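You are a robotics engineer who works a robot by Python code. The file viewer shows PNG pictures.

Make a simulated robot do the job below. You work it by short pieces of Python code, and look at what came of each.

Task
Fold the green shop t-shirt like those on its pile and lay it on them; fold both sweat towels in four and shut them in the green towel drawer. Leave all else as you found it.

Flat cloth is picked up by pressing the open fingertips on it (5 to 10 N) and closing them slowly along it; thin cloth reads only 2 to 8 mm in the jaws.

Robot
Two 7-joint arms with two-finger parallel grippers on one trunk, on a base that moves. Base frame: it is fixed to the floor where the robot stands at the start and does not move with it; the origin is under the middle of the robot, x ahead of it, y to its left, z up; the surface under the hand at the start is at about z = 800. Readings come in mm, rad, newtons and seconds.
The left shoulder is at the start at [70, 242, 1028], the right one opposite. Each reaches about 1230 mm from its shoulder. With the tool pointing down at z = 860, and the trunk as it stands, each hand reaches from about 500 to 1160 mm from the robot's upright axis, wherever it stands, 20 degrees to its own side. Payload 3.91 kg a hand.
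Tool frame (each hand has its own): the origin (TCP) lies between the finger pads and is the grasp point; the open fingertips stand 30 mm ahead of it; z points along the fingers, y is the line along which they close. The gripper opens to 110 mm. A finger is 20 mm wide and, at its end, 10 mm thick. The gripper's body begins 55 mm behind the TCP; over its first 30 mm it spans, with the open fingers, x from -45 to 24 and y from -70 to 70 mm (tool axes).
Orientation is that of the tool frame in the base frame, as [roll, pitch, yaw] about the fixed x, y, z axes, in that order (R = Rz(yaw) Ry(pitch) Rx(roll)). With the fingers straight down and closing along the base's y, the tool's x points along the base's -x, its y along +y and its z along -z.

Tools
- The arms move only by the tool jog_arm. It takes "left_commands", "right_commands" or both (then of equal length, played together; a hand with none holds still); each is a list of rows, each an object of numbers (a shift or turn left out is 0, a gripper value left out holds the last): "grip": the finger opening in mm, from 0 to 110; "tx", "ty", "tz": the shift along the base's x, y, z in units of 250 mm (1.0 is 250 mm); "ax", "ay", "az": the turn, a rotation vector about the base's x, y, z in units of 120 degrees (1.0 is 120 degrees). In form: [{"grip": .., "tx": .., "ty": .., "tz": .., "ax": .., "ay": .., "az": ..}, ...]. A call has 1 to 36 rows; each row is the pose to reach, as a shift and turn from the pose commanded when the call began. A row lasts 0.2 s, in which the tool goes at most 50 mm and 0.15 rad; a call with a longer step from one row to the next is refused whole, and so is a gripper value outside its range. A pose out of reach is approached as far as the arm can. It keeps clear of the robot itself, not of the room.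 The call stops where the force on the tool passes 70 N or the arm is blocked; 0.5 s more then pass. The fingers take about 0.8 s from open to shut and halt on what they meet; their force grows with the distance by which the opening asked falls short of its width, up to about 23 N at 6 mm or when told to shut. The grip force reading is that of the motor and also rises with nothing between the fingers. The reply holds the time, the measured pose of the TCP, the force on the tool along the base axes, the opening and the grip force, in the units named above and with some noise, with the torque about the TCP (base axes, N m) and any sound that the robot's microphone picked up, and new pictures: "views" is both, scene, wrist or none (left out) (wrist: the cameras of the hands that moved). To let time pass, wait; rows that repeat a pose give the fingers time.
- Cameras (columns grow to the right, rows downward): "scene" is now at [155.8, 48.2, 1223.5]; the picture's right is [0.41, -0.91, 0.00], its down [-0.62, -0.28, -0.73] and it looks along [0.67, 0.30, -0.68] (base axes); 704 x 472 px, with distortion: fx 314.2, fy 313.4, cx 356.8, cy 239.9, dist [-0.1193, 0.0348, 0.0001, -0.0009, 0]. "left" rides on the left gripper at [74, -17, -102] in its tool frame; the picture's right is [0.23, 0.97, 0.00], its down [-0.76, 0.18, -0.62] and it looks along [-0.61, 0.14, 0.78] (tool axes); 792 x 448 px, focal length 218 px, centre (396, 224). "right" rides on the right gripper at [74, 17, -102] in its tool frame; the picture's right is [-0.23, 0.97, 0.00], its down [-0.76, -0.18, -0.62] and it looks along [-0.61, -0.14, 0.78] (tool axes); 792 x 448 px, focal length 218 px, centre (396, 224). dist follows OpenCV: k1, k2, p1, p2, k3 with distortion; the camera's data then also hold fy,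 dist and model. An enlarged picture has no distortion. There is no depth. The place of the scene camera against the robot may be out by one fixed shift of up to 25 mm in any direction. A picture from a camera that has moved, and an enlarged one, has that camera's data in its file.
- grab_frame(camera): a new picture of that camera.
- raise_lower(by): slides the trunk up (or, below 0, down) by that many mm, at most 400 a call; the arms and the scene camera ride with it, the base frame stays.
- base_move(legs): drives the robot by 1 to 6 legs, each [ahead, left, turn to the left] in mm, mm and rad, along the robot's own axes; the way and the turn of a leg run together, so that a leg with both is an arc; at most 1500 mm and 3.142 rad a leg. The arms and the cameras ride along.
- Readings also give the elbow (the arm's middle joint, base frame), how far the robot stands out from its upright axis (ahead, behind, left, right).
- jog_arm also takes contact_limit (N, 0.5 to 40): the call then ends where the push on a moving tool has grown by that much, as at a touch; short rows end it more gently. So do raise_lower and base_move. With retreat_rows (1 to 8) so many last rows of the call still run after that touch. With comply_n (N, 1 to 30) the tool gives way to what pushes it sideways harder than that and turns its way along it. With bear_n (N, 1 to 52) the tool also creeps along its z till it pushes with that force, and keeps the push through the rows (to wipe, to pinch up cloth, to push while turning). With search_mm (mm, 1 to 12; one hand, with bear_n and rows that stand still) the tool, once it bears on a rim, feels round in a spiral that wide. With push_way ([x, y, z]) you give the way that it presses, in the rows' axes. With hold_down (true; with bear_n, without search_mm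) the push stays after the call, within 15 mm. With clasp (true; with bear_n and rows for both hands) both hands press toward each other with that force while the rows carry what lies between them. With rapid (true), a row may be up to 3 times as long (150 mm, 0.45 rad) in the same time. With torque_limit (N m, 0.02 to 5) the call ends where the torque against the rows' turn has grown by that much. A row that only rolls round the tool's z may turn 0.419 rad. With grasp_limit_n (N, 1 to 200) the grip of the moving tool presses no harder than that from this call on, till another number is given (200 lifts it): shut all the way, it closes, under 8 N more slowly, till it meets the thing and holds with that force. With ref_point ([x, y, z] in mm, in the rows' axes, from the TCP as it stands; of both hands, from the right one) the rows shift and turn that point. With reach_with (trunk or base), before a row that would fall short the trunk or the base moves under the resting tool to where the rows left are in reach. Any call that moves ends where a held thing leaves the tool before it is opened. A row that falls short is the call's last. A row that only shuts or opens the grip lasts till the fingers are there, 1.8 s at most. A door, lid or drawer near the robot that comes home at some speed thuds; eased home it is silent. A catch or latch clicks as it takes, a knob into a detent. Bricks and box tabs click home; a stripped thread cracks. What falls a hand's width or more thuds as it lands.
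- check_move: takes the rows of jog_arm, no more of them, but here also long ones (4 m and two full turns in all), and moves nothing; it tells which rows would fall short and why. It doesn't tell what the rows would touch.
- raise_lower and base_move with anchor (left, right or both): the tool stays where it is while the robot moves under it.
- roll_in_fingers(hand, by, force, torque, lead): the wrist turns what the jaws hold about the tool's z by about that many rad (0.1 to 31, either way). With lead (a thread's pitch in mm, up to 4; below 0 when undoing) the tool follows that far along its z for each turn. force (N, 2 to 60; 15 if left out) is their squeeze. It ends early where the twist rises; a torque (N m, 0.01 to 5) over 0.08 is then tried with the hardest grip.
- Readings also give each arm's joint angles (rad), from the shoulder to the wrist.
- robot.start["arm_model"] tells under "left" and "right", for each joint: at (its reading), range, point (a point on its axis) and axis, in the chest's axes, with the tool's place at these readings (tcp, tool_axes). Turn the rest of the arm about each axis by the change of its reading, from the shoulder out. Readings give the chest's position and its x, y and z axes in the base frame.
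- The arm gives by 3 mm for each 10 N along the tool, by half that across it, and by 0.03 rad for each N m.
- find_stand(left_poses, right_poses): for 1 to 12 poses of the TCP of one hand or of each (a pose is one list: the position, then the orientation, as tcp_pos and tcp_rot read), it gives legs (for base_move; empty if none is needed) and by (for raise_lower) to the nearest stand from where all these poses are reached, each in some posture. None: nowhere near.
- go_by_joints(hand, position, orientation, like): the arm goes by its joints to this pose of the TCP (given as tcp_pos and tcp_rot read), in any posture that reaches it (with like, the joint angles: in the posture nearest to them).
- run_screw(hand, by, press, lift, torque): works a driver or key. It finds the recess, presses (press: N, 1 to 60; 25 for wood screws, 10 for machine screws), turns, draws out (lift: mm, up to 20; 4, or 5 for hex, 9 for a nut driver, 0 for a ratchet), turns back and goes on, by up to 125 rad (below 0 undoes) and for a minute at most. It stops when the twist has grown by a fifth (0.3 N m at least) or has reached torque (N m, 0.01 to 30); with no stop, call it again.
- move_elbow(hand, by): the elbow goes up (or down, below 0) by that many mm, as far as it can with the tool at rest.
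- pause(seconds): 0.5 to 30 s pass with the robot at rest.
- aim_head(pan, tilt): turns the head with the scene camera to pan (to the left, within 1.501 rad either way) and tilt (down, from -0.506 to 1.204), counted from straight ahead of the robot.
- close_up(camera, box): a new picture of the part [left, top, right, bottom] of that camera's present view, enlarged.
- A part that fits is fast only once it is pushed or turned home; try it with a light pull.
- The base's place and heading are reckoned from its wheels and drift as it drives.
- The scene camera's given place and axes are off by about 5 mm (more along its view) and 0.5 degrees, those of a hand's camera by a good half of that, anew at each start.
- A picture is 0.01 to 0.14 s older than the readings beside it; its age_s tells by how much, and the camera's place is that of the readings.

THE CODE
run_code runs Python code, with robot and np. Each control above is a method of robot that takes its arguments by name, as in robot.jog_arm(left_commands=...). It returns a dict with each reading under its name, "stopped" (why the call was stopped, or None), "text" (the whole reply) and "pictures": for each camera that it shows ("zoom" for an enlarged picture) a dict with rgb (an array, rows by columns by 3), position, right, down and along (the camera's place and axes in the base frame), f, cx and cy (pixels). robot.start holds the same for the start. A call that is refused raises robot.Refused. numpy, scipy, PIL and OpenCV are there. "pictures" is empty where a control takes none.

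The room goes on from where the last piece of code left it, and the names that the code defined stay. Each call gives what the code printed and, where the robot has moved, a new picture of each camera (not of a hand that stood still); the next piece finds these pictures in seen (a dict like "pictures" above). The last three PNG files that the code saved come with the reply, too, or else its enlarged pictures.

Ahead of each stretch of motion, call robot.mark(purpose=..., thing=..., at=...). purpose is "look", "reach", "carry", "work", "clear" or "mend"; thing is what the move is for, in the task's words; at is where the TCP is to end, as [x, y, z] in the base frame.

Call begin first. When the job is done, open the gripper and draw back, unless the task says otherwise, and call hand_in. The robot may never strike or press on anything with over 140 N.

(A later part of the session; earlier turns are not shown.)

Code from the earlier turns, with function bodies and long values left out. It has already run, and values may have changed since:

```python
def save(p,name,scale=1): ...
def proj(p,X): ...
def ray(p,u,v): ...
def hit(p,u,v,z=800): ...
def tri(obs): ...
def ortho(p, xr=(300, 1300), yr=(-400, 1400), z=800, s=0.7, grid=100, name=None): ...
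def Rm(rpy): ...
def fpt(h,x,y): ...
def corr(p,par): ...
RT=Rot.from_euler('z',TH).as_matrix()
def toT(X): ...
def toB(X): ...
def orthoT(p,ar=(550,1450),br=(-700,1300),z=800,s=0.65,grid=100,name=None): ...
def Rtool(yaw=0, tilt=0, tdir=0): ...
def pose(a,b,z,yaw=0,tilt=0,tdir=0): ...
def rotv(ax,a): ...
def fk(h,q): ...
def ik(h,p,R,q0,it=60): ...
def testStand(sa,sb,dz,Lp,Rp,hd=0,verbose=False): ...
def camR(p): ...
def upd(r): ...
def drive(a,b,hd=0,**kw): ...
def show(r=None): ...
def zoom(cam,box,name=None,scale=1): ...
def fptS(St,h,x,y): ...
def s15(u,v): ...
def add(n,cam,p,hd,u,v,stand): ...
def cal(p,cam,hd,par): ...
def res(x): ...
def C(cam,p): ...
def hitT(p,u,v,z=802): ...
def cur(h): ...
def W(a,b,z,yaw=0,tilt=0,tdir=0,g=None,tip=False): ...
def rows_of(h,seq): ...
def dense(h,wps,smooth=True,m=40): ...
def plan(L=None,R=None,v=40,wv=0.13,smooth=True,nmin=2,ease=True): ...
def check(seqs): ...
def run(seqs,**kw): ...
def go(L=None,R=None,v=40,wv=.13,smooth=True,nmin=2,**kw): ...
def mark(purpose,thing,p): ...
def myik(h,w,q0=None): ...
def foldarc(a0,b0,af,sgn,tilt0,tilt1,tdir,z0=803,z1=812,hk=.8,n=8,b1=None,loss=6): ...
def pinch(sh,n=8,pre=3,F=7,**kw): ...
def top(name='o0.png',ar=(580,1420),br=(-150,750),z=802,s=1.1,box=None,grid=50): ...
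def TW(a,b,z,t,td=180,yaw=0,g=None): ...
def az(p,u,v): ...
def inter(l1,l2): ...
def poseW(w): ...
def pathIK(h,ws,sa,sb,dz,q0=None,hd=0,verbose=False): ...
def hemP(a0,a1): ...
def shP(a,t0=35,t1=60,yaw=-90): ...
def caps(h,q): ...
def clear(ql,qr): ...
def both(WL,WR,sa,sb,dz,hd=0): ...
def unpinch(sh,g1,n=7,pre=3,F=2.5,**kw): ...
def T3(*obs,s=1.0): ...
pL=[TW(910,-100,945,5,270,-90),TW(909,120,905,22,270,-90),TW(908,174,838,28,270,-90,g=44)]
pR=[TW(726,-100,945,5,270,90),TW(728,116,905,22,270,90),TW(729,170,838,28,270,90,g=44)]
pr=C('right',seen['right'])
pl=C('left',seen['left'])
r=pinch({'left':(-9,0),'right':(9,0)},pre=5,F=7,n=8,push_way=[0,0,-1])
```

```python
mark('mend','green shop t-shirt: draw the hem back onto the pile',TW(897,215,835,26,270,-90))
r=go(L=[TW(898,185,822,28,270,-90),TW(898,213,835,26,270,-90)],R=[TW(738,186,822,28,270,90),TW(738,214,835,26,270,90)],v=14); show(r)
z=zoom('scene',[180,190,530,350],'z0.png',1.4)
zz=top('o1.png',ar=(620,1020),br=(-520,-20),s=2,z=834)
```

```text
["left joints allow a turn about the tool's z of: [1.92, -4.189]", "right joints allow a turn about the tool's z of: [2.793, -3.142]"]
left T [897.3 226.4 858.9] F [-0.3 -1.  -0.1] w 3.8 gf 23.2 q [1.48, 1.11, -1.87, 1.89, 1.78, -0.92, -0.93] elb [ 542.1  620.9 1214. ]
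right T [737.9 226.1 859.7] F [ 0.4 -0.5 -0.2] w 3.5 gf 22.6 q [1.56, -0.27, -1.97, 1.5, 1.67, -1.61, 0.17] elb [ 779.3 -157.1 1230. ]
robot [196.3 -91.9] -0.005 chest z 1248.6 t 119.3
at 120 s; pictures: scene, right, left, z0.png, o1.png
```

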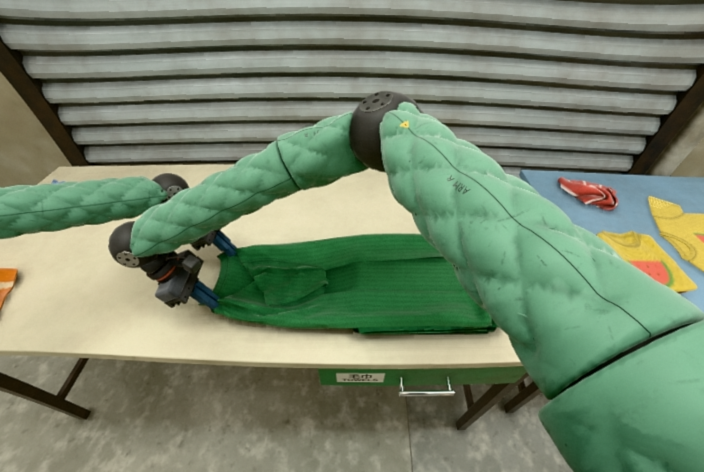

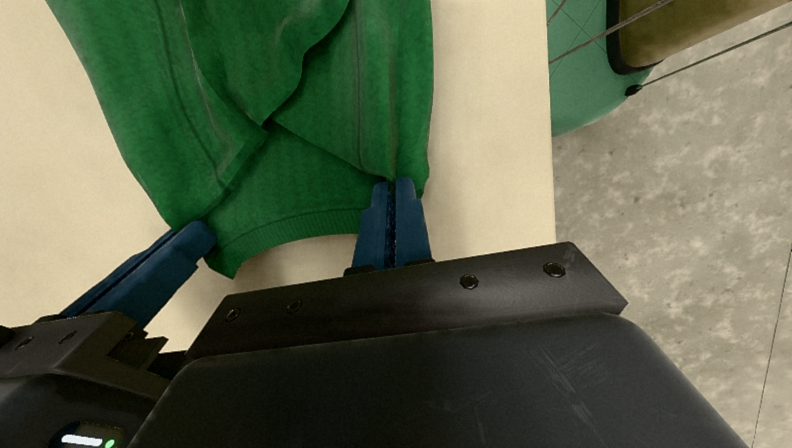

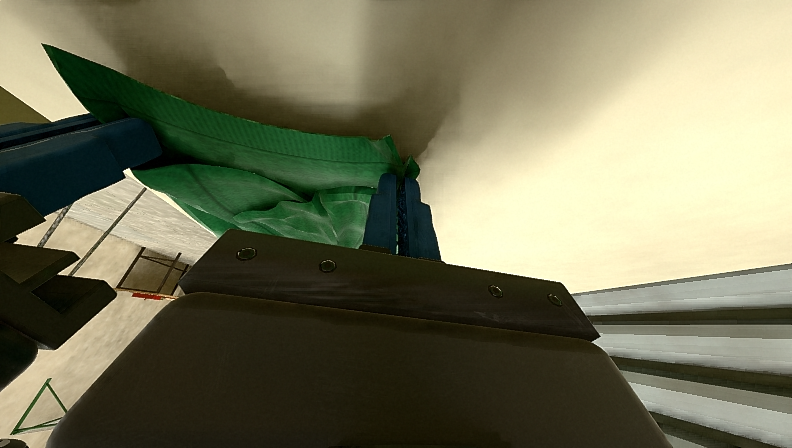

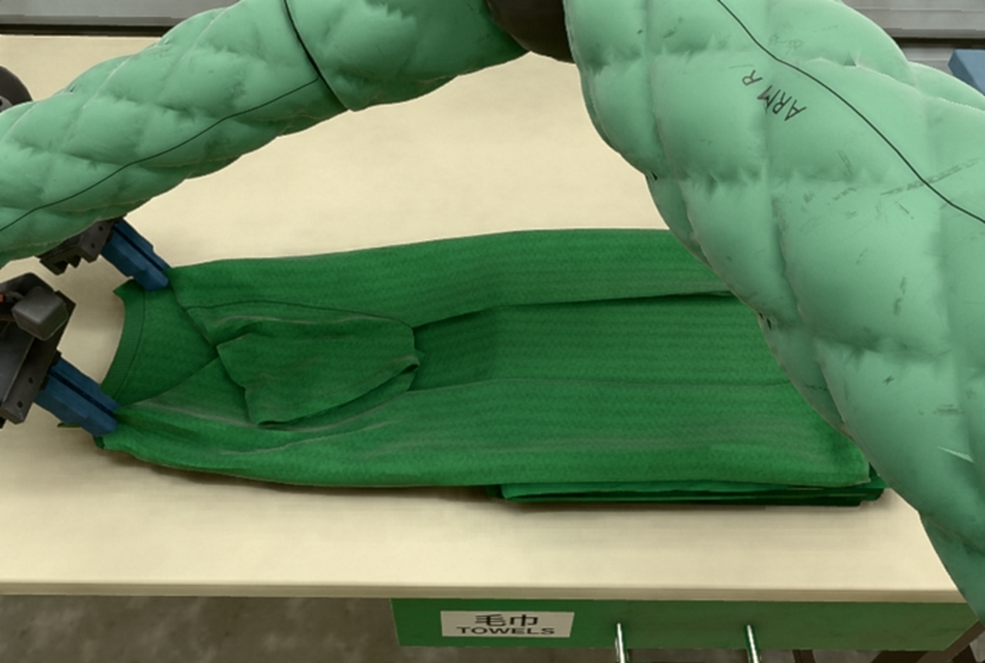

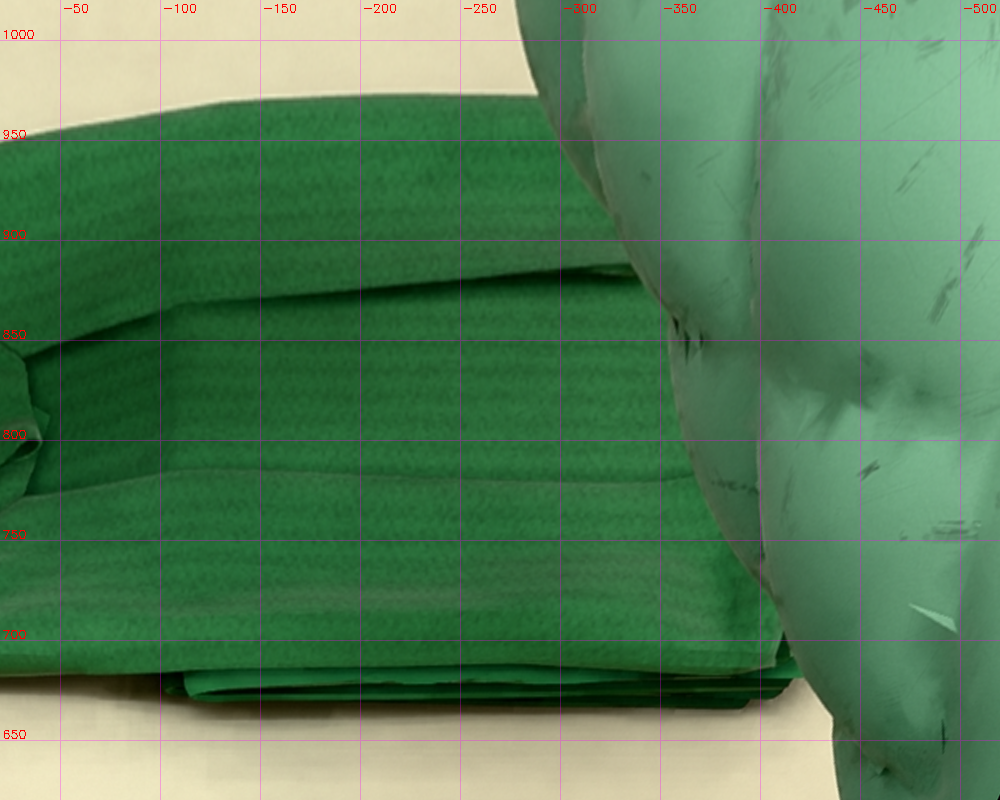

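```python
def SW(b,z,t,da=0):
    td=90 if t>=0 else 270
    return TW(897+da,b,z,abs(t),td,-90),TW(737+da,b,z,abs(t),td,90)
def pair(lst): 
    l=[SW(*x) for x in lst]; return dict(L=[x[0] for x in l],R=[x[1] for x in l])
mark('work','green shop t-shirt: fold in half',SW(-368,895,60)[0])
r=go(**pair([(160,915,-20),(85,995,-10),(0,1052,0)]),v=30); show(r)
z=zoom('scene',[180,130,530,350],'z0.png',1.2)
r=drive(196,-300); show(r)
```

```text
["left joints allow a turn about the tool's z of: [2.618, -3.316]", "right joints allow a turn about the tool's z of: [2.793, -3.142]"]
left T [ 897.6    0.6 1082.4] F [-1.  -0.1 -0.2] w 3.8 gf 22.7 q [1.83, 0.68, -1.83, 1.98, 1.71, -1.4, -0.3] elb [ 703.8  460.7 1356. ]
right T [ 736.4    0.1 1082.5] F [ 0.7 -0.4 -0.1] w 3.5 gf 22.4 q [1.76, 0.37, -1.69, 2.14, 1.69, -1.44, 0.18] elb [ 775.6 -495.2 1341. ]
robot [196.4 -92. ] -0.005 chest z 1249.4 t 123.3
left T [ 896.2 -197.5 1081.8] F [-1.   0.1 -0.1] w 3.8 gf 22.7 q [1.83, 0.68, -1.83, 1.98, 1.71, -1.4, -0.29] elb [ 700.6  257.9 1356. ]
right T [ 735.6 -199.2 1082. ] F [ 1.2  0.  -0.3] w 3.5 gf 23.8 q [1.76, 0.37, -1.69, 2.14, 1.68, -1.44, 0.18] elb [ 778.1 -696.6 1341. ]
robot [ 196.7 -293.4] -0.002 chest z 1249.3 t 125.7
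at 126 s; pictures: scene, right, left, z0.png
```

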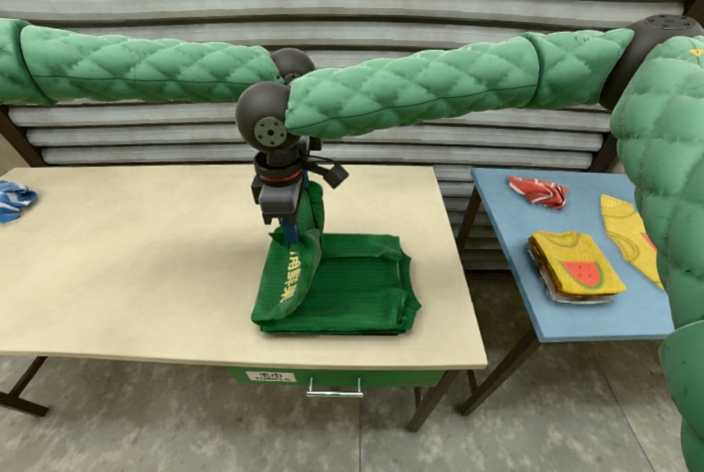

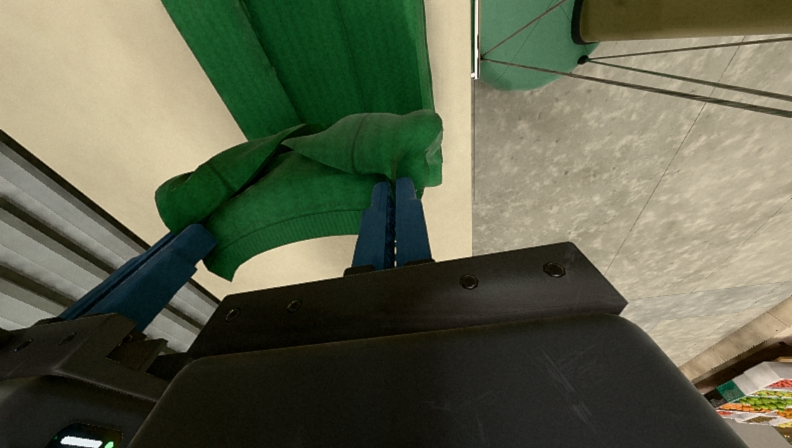

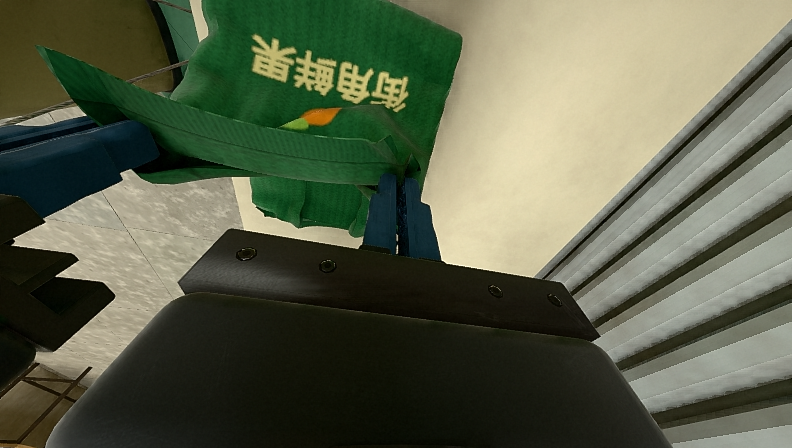

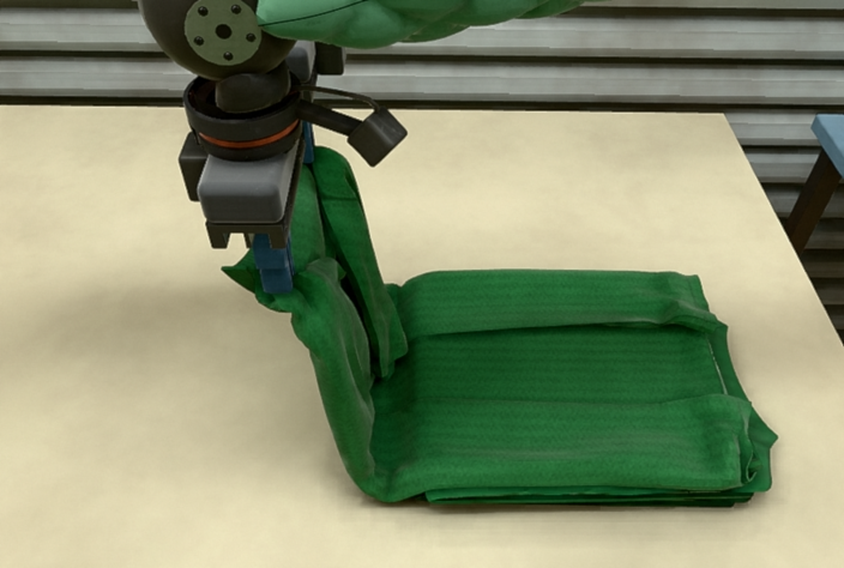

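```python
kw=pair([(-262,1005,22),(-318,945,44),(-352,905,60)])
sq=plan(**kw,v=26); r=check(sq)
r=run(sq); show(r)
z=zoom('scene',[230,200,470,350],'z0.png',1.3)
zz=top('o1.png',ar=(620,1020),br=(-520,-20),s=2,z=850)
```

```text
every row is in reach
["left joints allow a turn about the tool's z of: [2.793, -3.142]", "right joints allow a turn about the tool's z of: [4.712, -2.094]"]
left T [ 897.7 -380.5  919.7] F [-2.   1.1 -0.4] w 3.8 gf 22.8 q [1.75, -0.13, -2.25, 1.47, 1.74, -1.94, -0.12] elb [ 797.6 -149.3 1321. ]
right T [ 737.4 -380.4  919.5] F [ 0.9 -0.3  0. ] w 3.5 gf 22.6 q [1.13, 1.06, -1.6, 2.26, 1.83, -0.46, -0.81] elb [ 535.2 -991.4 1124. ]
robot [ 196.8 -293.2] -0.0 chest z 1249.1 t 129.8
at 132 s; pictures: scene, right, left, z0.png, o1.png
```

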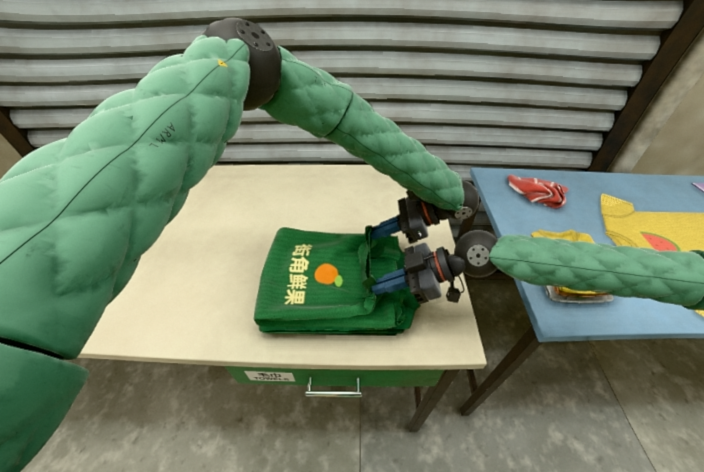

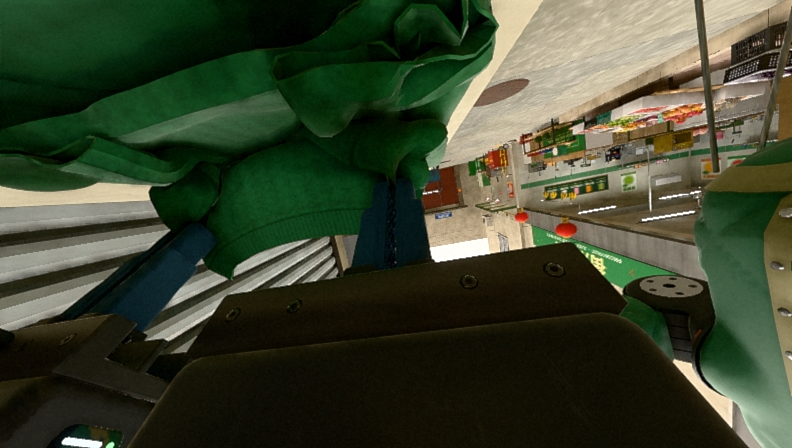

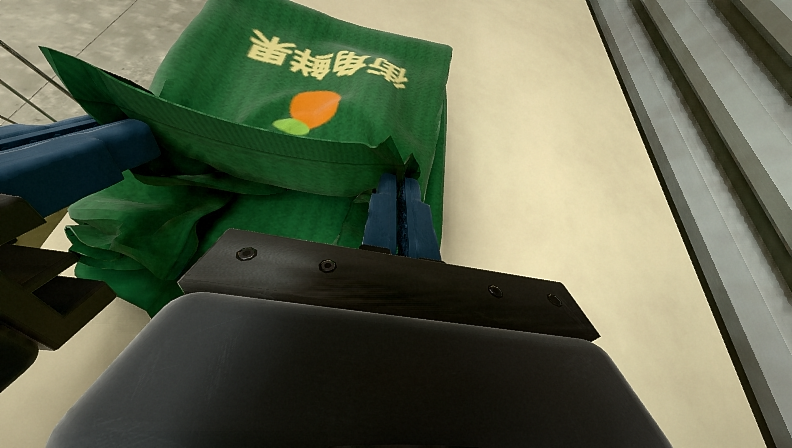

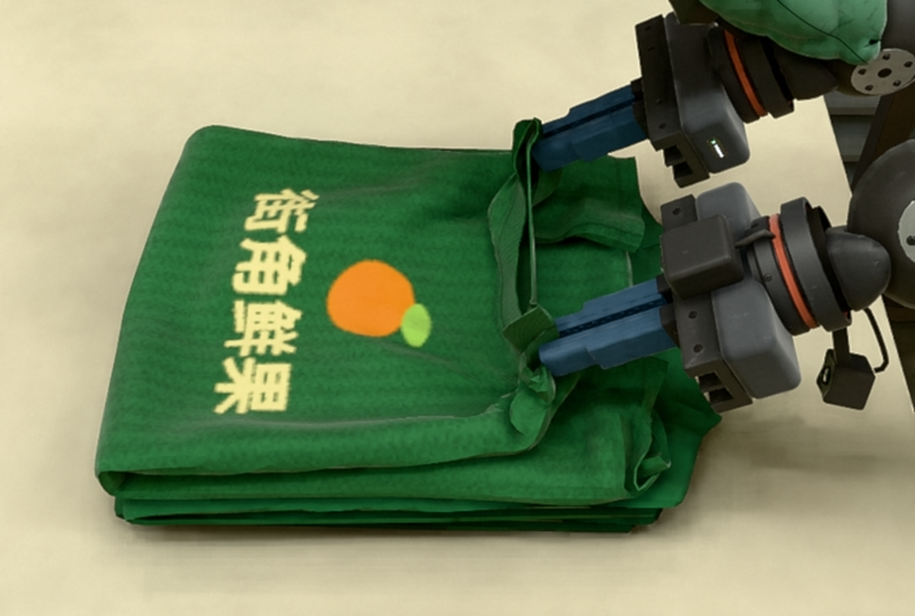

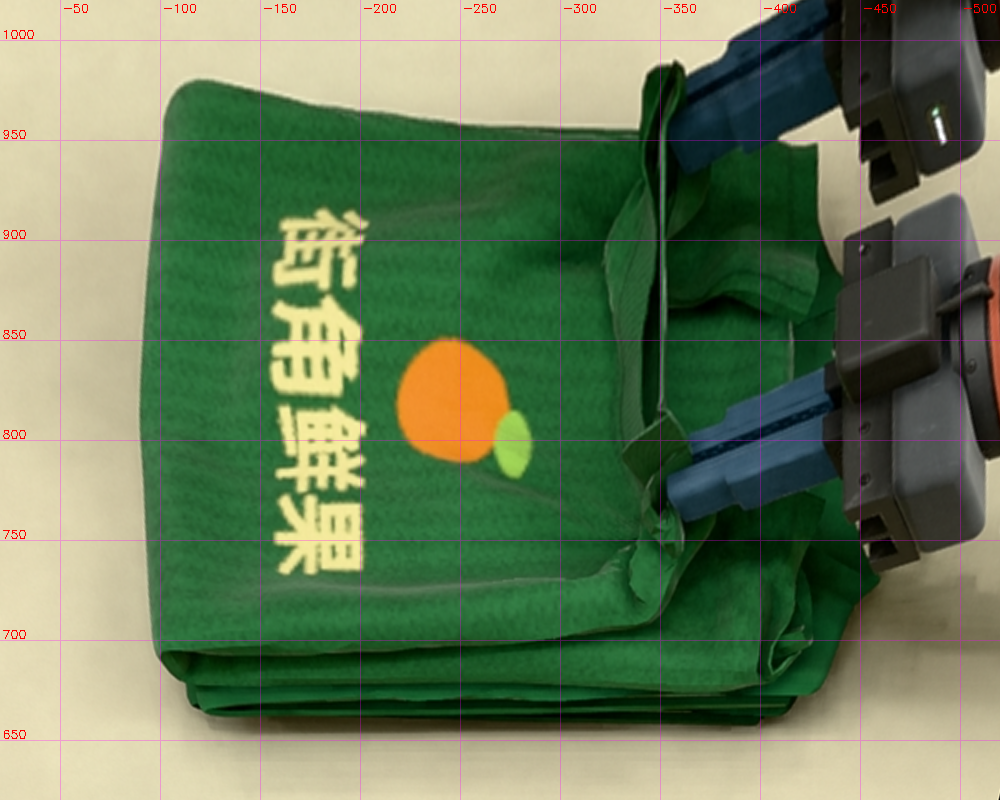

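```python
def SG(b,z,t,g,sp=0,da=-4):
    return TW(897+da+sp,b,z,t,90,-90,g=g),TW(737+da-sp,b,z,t,90,90,g=g)
lst=[(-360,901,61,0,0,-1),(-370,895,62,0,0,-3),(-378,891,62,0),(-381,890,62,10,1),(-385,889,62,20,3),(-392,888,61,30,5),(-404,888,60,36,7),(-420,888,58,40,8),(-438,890,56,42,8),(-455,897,53,44,8),(-465,920,48,44,8),(-468,955,41,44,8),(-466,985,34,44,8)]
l=[SG(*x) for x in lst]; sq={'left':[x[0] for x in l],'right':[x[1] for x in l]}
r=check(sq)
```

```text
every row is in reach
at 135 s; pictures: scene
```

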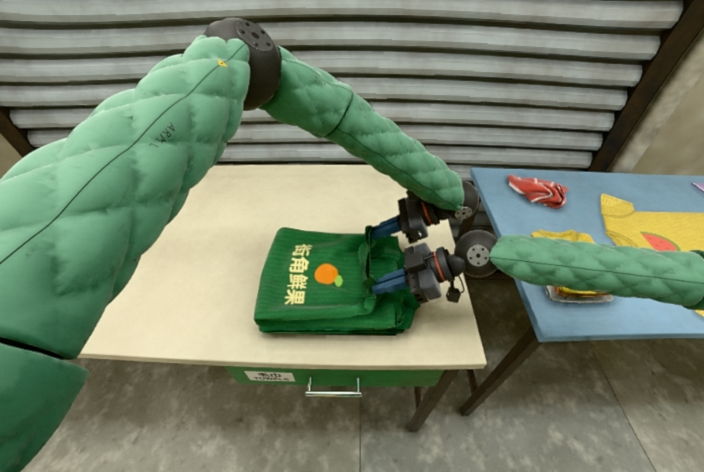

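```python
mark('clear','green shop t-shirt',sq['left'][-1])
r=run(sq); show(r)
z=zoom('scene',[230,200,470,350],'z0.png',1.4)
zz=top('o1.png',ar=(620,1020),br=(-520,-20),s=2,z=858)
```

```text
["left joints allow a turn about the tool's z of: [2.793, -3.316]", "right joints allow a turn about the tool's z of: [3.491, -2.443]"]
left T [ 900.3 -481.6 1009.9] F [-0.8  0.5 -0.2] w 43.8 gf 0.0 q [1.8, -0.08, -1.99, 1.47, 1.79, -1.76, -0.11] elb [ 794.2 -127.2 1359. ]
right T [ 725.2 -481.9 1010.5] F [ 0.  -0.2 -0.5] w 43.5 gf 0.0 q [1.38, 1.21, -1.55, 2.39, 1.66, -0.97, -0.48] elb [  490.4 -1029.5  1209. ]
robot [ 196.8 -293.2] -0.0 chest z 1249.6 t 139.1
at 139 s; pictures: scene, right, left, z0.png, o1.png
```

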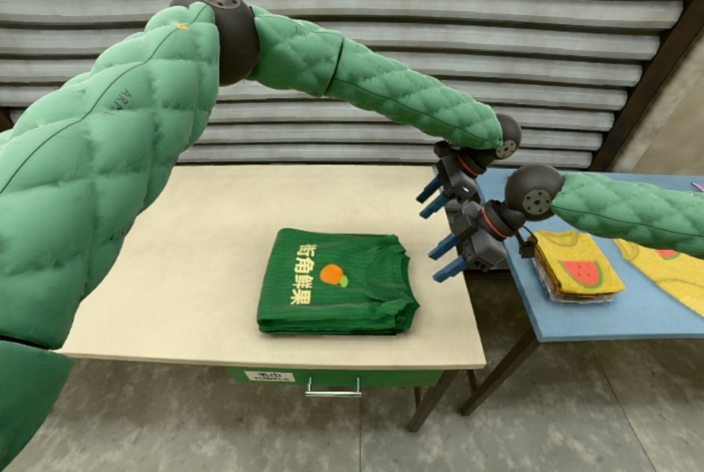

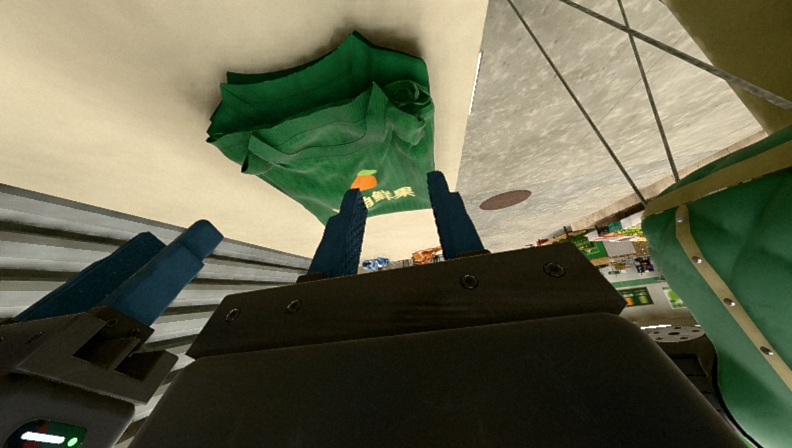

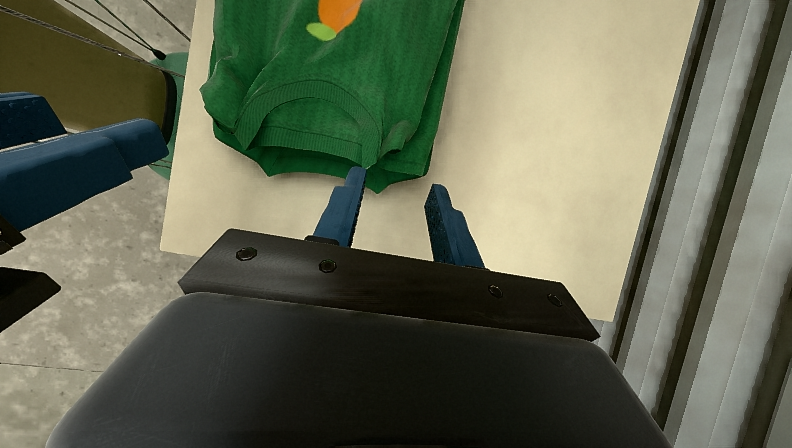

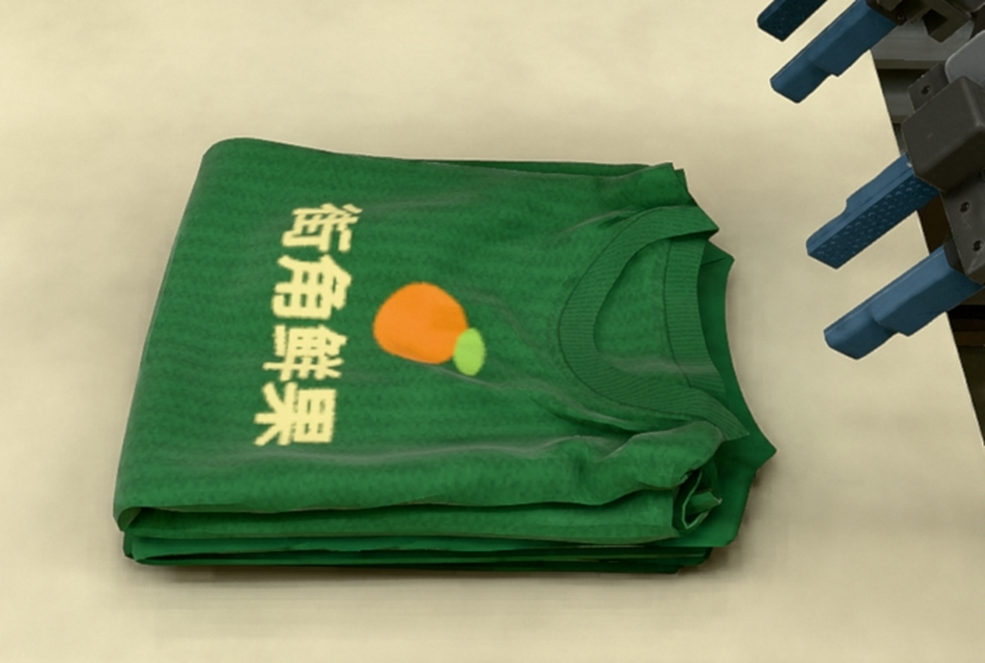

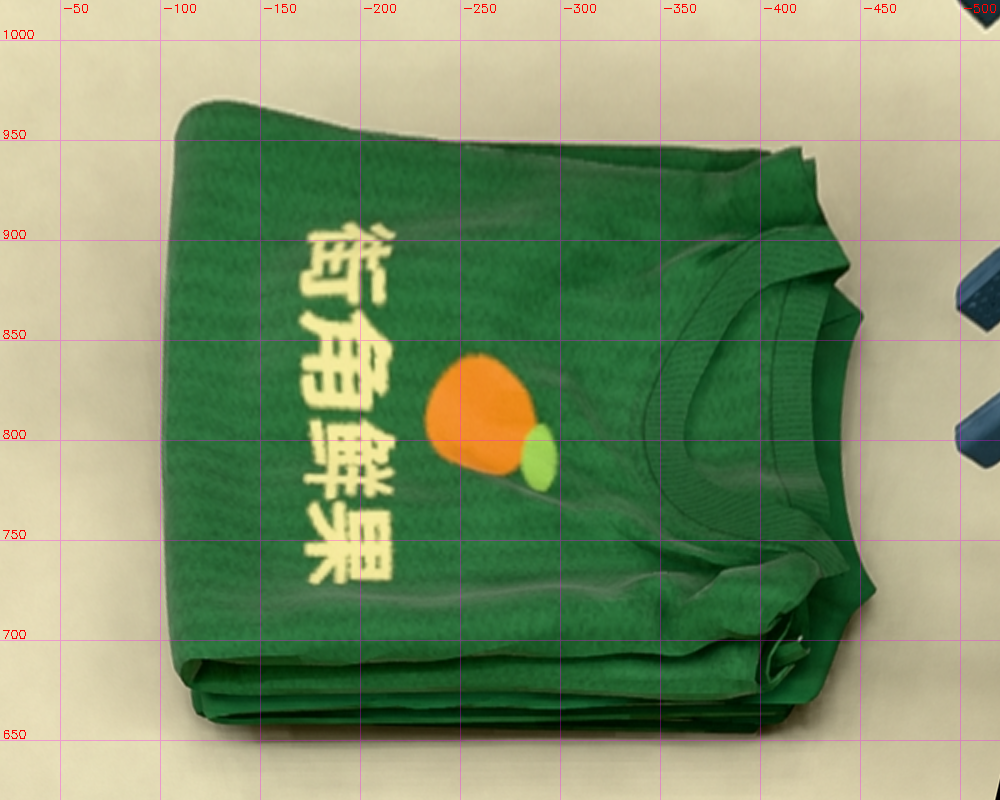

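```python
za=C('scene',zoom('scene',[360,270,440,345],'z0.png',1.2)); zb=C('right',zoom('right',[200,20,460,230],'z1.png',1.2)); zc=C('left',zoom('left',[180,20,460,210],'z2.png',1.2))
```

```text
at 139 s; pictures: z0.png, z1.png, z2.png
```

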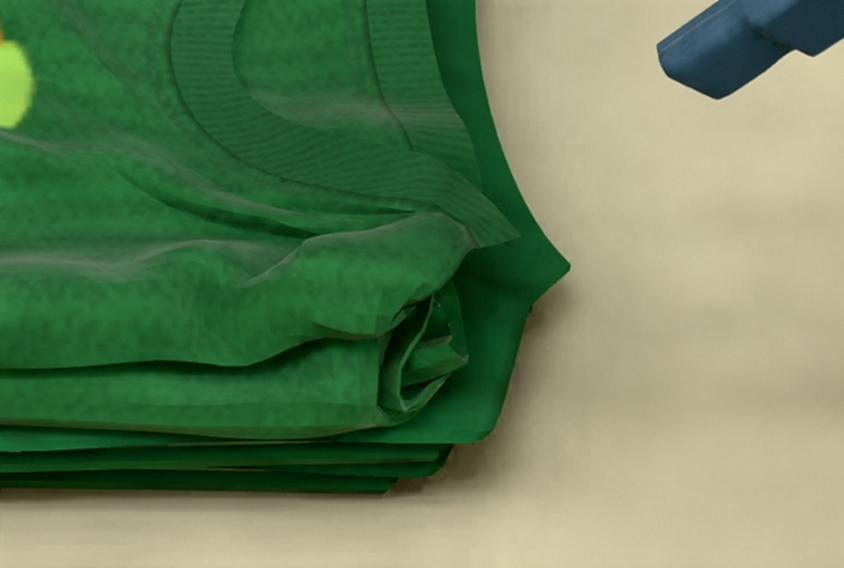

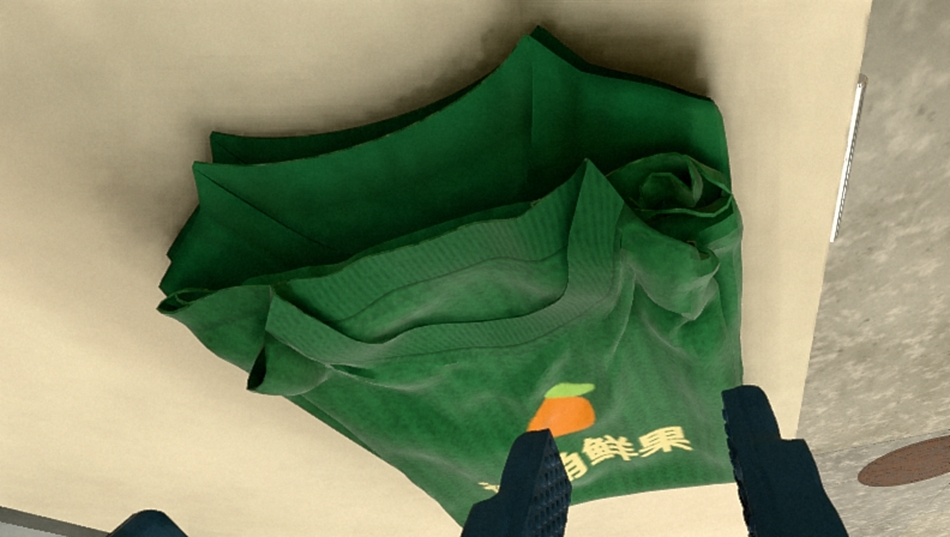

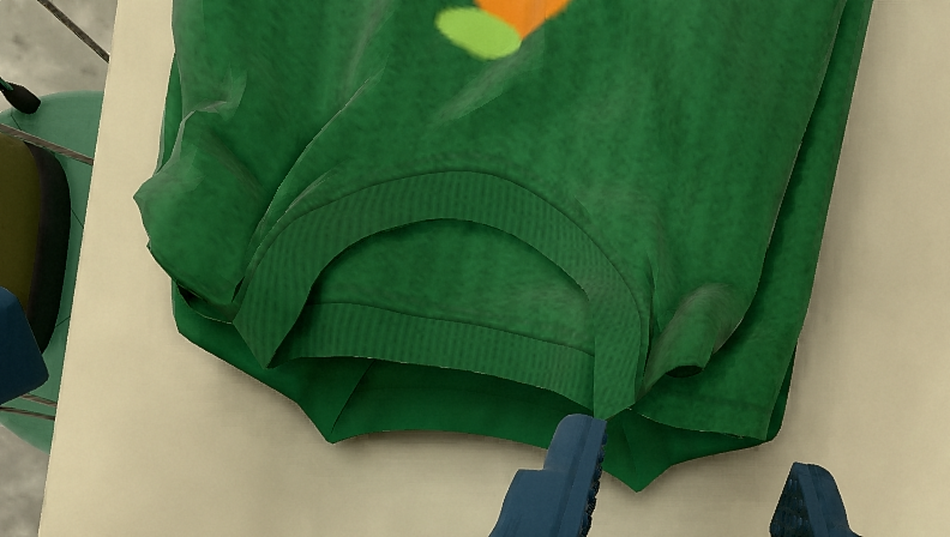

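```python
print('neck near',T3((za,519,238),(zb,586,158),(zc,269,367),s=1.2))
print('neck far',T3((zb,272,287),(zc,607,419),s=1.2))
print('bump',T3((zb,692,319),(zc,134,197),s=1.2),T3((za,400,312),(zb,715,262),s=1.2))
print('leaf',T3((za,0,85),(zb,570,390),(zc,478,32),s=1.2))
print('pile neck near',T3((za,570,266),(zb,531,37),(zc,333,442),s=1.2))
print('pile corner near',T3((za,490,436),(zb,719,110),(zc,179,330),s=1.2))
sF=C('scene',seen['scene'])
print('table corner',hitT(sF,485,364,800),hitT(sF,433,167,800))
```

```text
neck near (array([ 734.6, -444.3,  856.8]), [0.8, 1.1, 1.4])
neck far (array([ 874.2, -436.7,  867.9]), [1.8, 1.8])
bump (array([ 708. , -402.3,  902.6]), [2.3, 2.3]) (array([ 693.8, -403.6,  881.8]), [1.2, 1.2])
leaf (array([ 792.6, -289.4,  853.3]), [1.3, 0.9, 1.0])
pile neck near (array([ 746.5, -467. ,  820.8]), [1.5, 2.0, 1.0])
pile corner near (array([ 682.6, -432.4,  834.2]), [0.5, 1.6, 1.4])
table corner [ 612.8 -592.6  800. ] [1364.1 -608.   800. ]
at 139 s; pictures: none, as the robot has not moved
```

```python
mark('work','green shop t-shirt: pat the shoulder flat',TW(708,-396,852,0,90,60))
r=go(L=[TW(900,-380,1030,15,90,-60),TW(890,-200,1060,0,90,-20,g=50)],R=[TW(715,-425,965,15,90,75,g=24),TW(709,-397,915,0,90,60,g=18)],v=40); show(r)
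r=go(R=[TW(709,-397,840,0,90,60)],v=8,contact_limit=4); show(r)
z=zoom('scene',[230,200,470,350],'z0.png',1.2)
r=go(R=[TW(709,-397,900,0,90,60),TW(730,-410,1000,0,90,35,g=40)],v=35); show(r)
z=zoom('scene',[230,200,470,350],'z1.png',1.2)
```

```text
["left joints allow a turn about the tool's z of: [3.84, -2.094]", "right joints allow a turn about the tool's z of: [2.443, -3.491]"]
left T [ 889.7 -202.  1090.8] F [-0.2 -0.4 -0.3] w 49.6 gf 0.1 q [1.94, 0.66, -1.94, 1.99, 1.77, -1.33, 0.91] elb [ 694.   250.6 1398. ]
right T [ 708.7 -398.5  944.8] F [-0.4 -0.4 -0.1] w 17.6 gf 0.0 q [1.45, 0.79, -1.71, 2.36, 1.35, -1.48, 0.53] elb [ 671.4 -894.5 1197. ]
robot [ 196.8 -293.2] -0.0 chest z 1249.5 t 142.9
STOPPED: stopped in row 12 (right hand): the force on the tool changed by as much as was asked; the commanded pose now lies on the row's line, as far along as the tool got
["right joints allow a turn about the tool's z of: [2.793, -3.665]", "stopped in row 12 (right hand): the force on the tool changed by as much as was asked; the commanded pose now lies on the row's line, as far along as the tool got"]
STOPPED stopped in row 12 (right hand): the force on the tool changed by as much as was asked; the commanded pose now lies on the row's line, as far along as the tool got
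left T [ 889.8 -201.8 1090.3] F [-0.3 -0.2 -0.1] w 49.6 gf 0.1 q [1.94, 0.65, -1.94, 1.99, 1.77, -1.33, 0.91] elb [ 694.   250.6 1398. ]
right T [ 708.8 -397.   879.3] F [ 0.  -0.3  3.1] w 17.6 gf 0.0 q [1.37, 0.78, -1.77, 2.32, 1.22, -1.42, 0.55] elb [ 670.1 -888.8 1161. ]
robot [ 196.8 -293.2] -0.0 chest z 1249.9 t 146.6
["right joints allow a turn about the tool's z of: [2.094, -3.84]"]
left T [ 889.9 -201.9 1090.4] F [-0.2 -0.2  0.1] w 49.6 gf 0.1 q [1.94, 0.66, -1.94, 1.99, 1.77, -1.33, 0.91] elb [ 694.   250.6 1399. ]
right T [ 730.4 -409.8 1029.9] F [ 0.2 -0.4 -0.4] w 38.4 gf 0.1 q [1.53, 0.82, -1.59, 2.35, 1.51, -1.56, 0.92] elb [ 663.3 -906.6 1234.1]
robot [ 196.8 -293.2] -0.0 chest z 1250.0 t 149.2
at 149 s; pictures: scene, right, left, z0.png, z1.png
```

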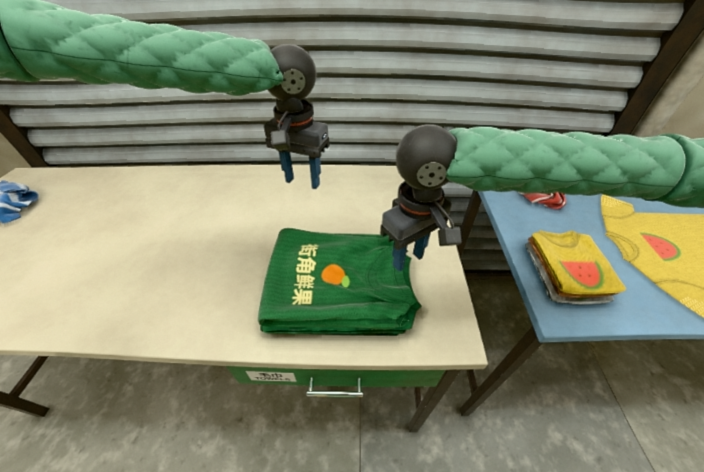

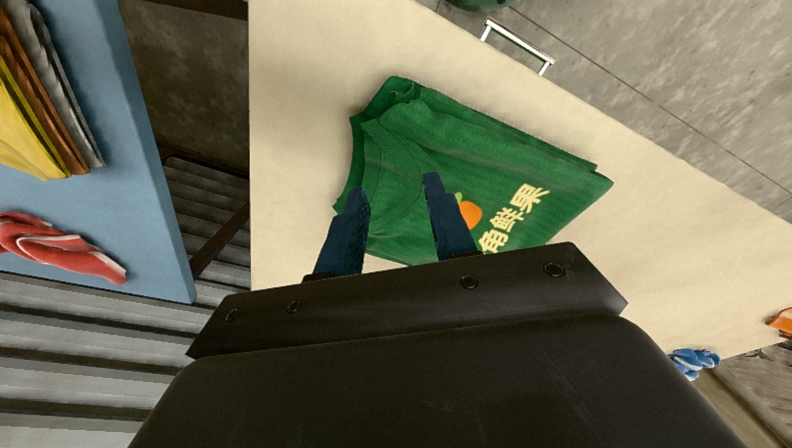

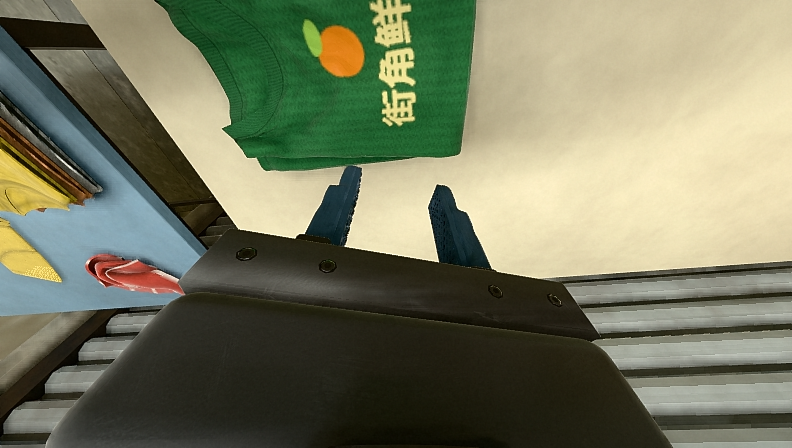

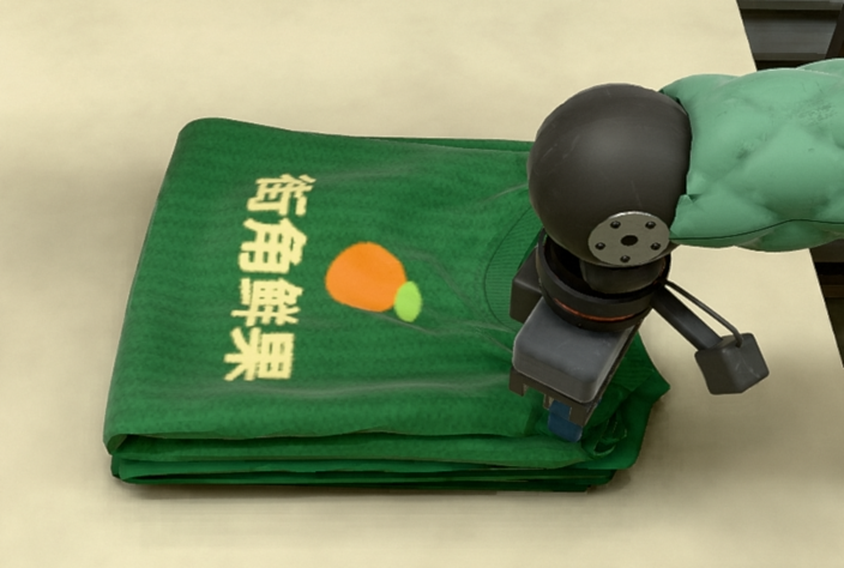

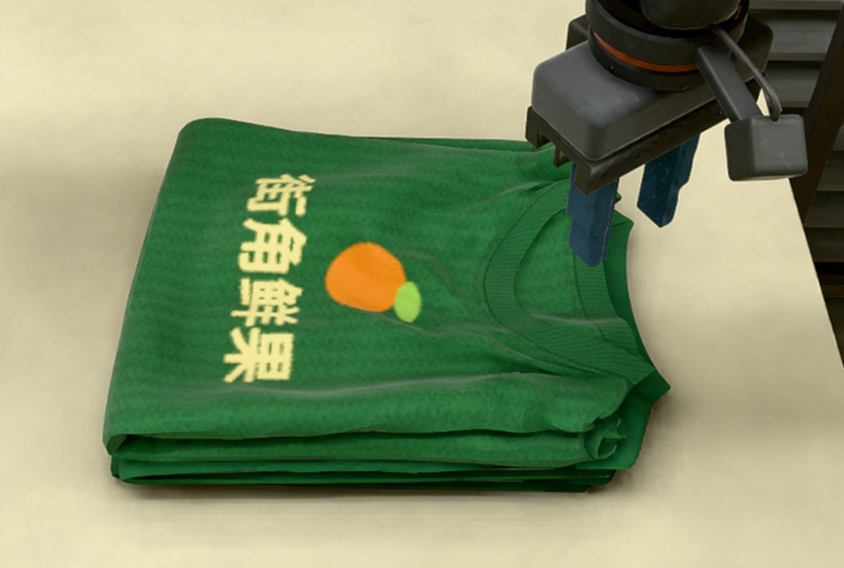

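```python
za=C('scene',zoom('scene',[220,350,460,420],'z0.png',1.5)); zb=C('right',zoom('right',[460,0,580,90],'z1.png',1.2))
```

```text
at 149 s; pictures: z0.png, z1.png
```

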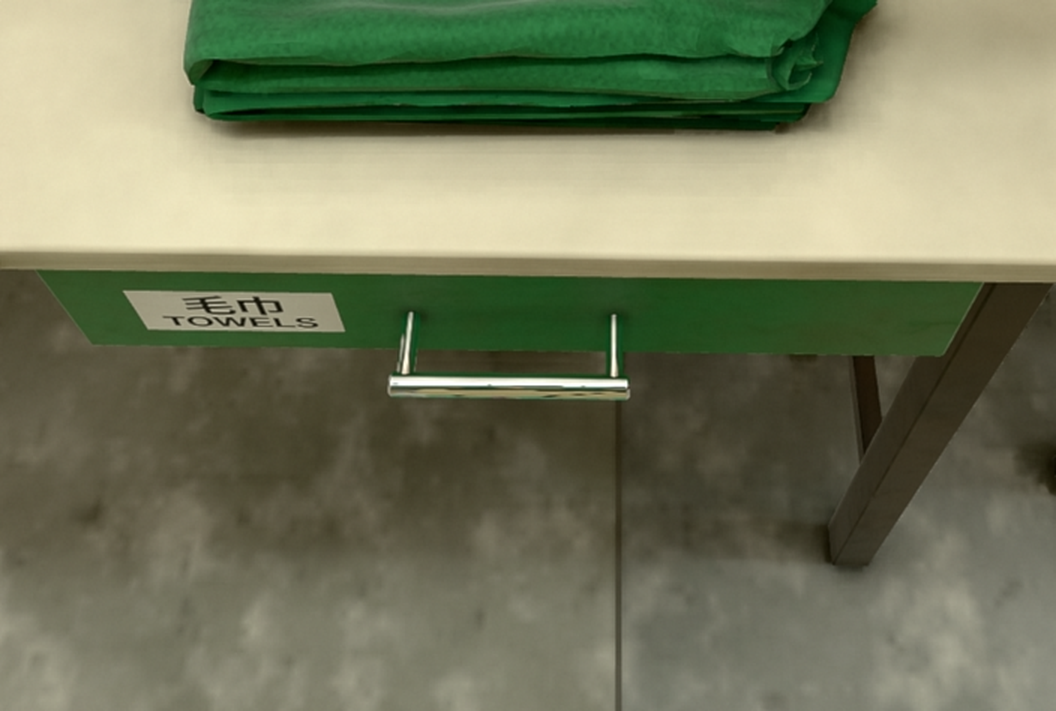

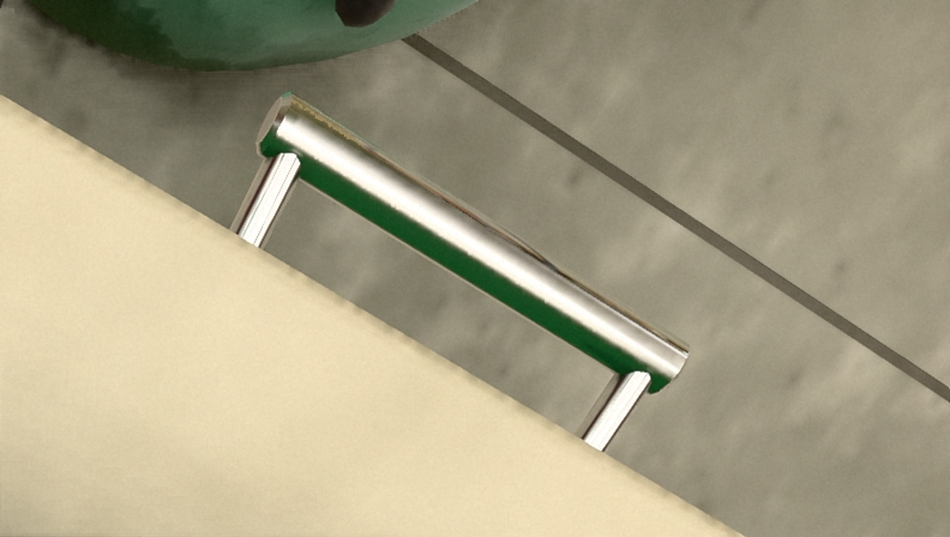

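```python
def T3s(*obs):
    X,e=tri([(p,u/s,v/s) for p,u,v,s in obs]); return toT(X),e
HL=T3s((za,390,386,1.5),(zb,671,369,1.2)); HR=T3s((za,629,389,1.5),(zb,274,123,1.2)); print(HL,HR)
zh=(HL[0][2]+HR[0][2])/2
print('post feet',hitT(za,411/1.5,315/1.5,zh),hitT(za,615/1.5,317/1.5,zh),'edge',hitT(za,500/1.5,255/1.5,800))
def hitA(p,u,v,a):
    d=ray(p,u,v)@RT; o=p['position']@RT; return (o+d*(a-o[0])/d[0]).round(1)
af=hitT(za,411/1.5,315/1.5,zh)[0]
print('front bottom corners',hitA(za,92/1.5,344/1.5,af),hitA(za,945/1.5,356/1.5,af))
mark('reach','sweat towels',[890,720,1090])
r=drive(190,620); show(r)
```

```text
(array([ 584.1, -205.2,  710.3]), [0.2, 0.2]) (array([ 582.6, -330.1,  711.1]), [0.5, 0.5])
post feet [ 619.8 -212.8  710.7] [ 619.  -323.5  710.7] edge [ 616.5 -265.4  800. ]
front bottom corners [619.8 -28.1 665.9] [ 619.8 -515.6  647.9]
left T [ 875.7  715.9 1090.1] F [-0.1 -0.3 -0.2] w 49.6 gf 0.0 q [1.94, 0.66, -1.94, 1.99, 1.77, -1.33, 0.91] elb [ 678.3 1165.3 1398. ]
right T [ 716.5  507.  1029.8] F [-0.4  0.7 -0.3] w 38.4 gf 0.2 q [1.53, 0.82, -1.59, 2.36, 1.51, -1.56, 0.92] elb [ 651.7    7.9 1234. ]
robot [185.5 618.9] 0.004 chest z 1250.0 t 154.3
at 154 s; pictures: scene, right, left
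```

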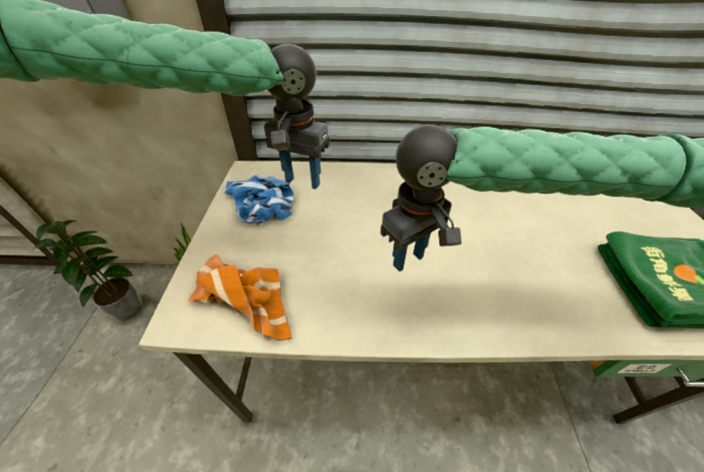

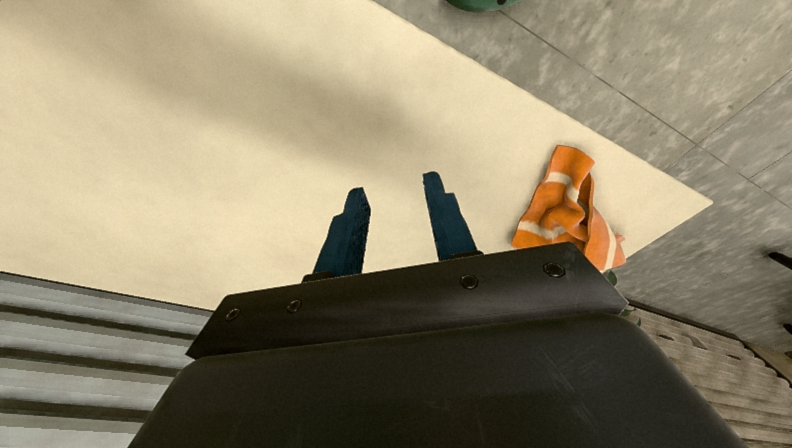

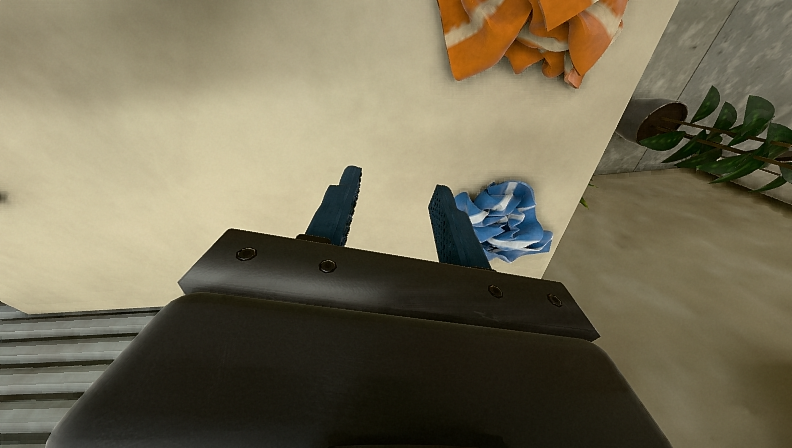

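```python
za=C('scene',zoom('scene',[175,245,315,345],'z0.png',1.5)); zb=C('right',zoom('right',[490,130,660,280],'z1.png',1.3)); zc=C('left',zoom('left',[425,0,645,110],'z2.png',1.3))
sF=C('scene',seen['scene']); print('table corner',hitT(sF,140,346,800),hitT(sF,236,161,800),hitT(sF,700,356,800))
```

```text
table corner [ 629.5 1085.3  800. ] [1386.5 1068.3  800. ] [ 603.3 -193.9  800. ]
at 154 s; pictures: z0.png, z1.png, z2.png
```

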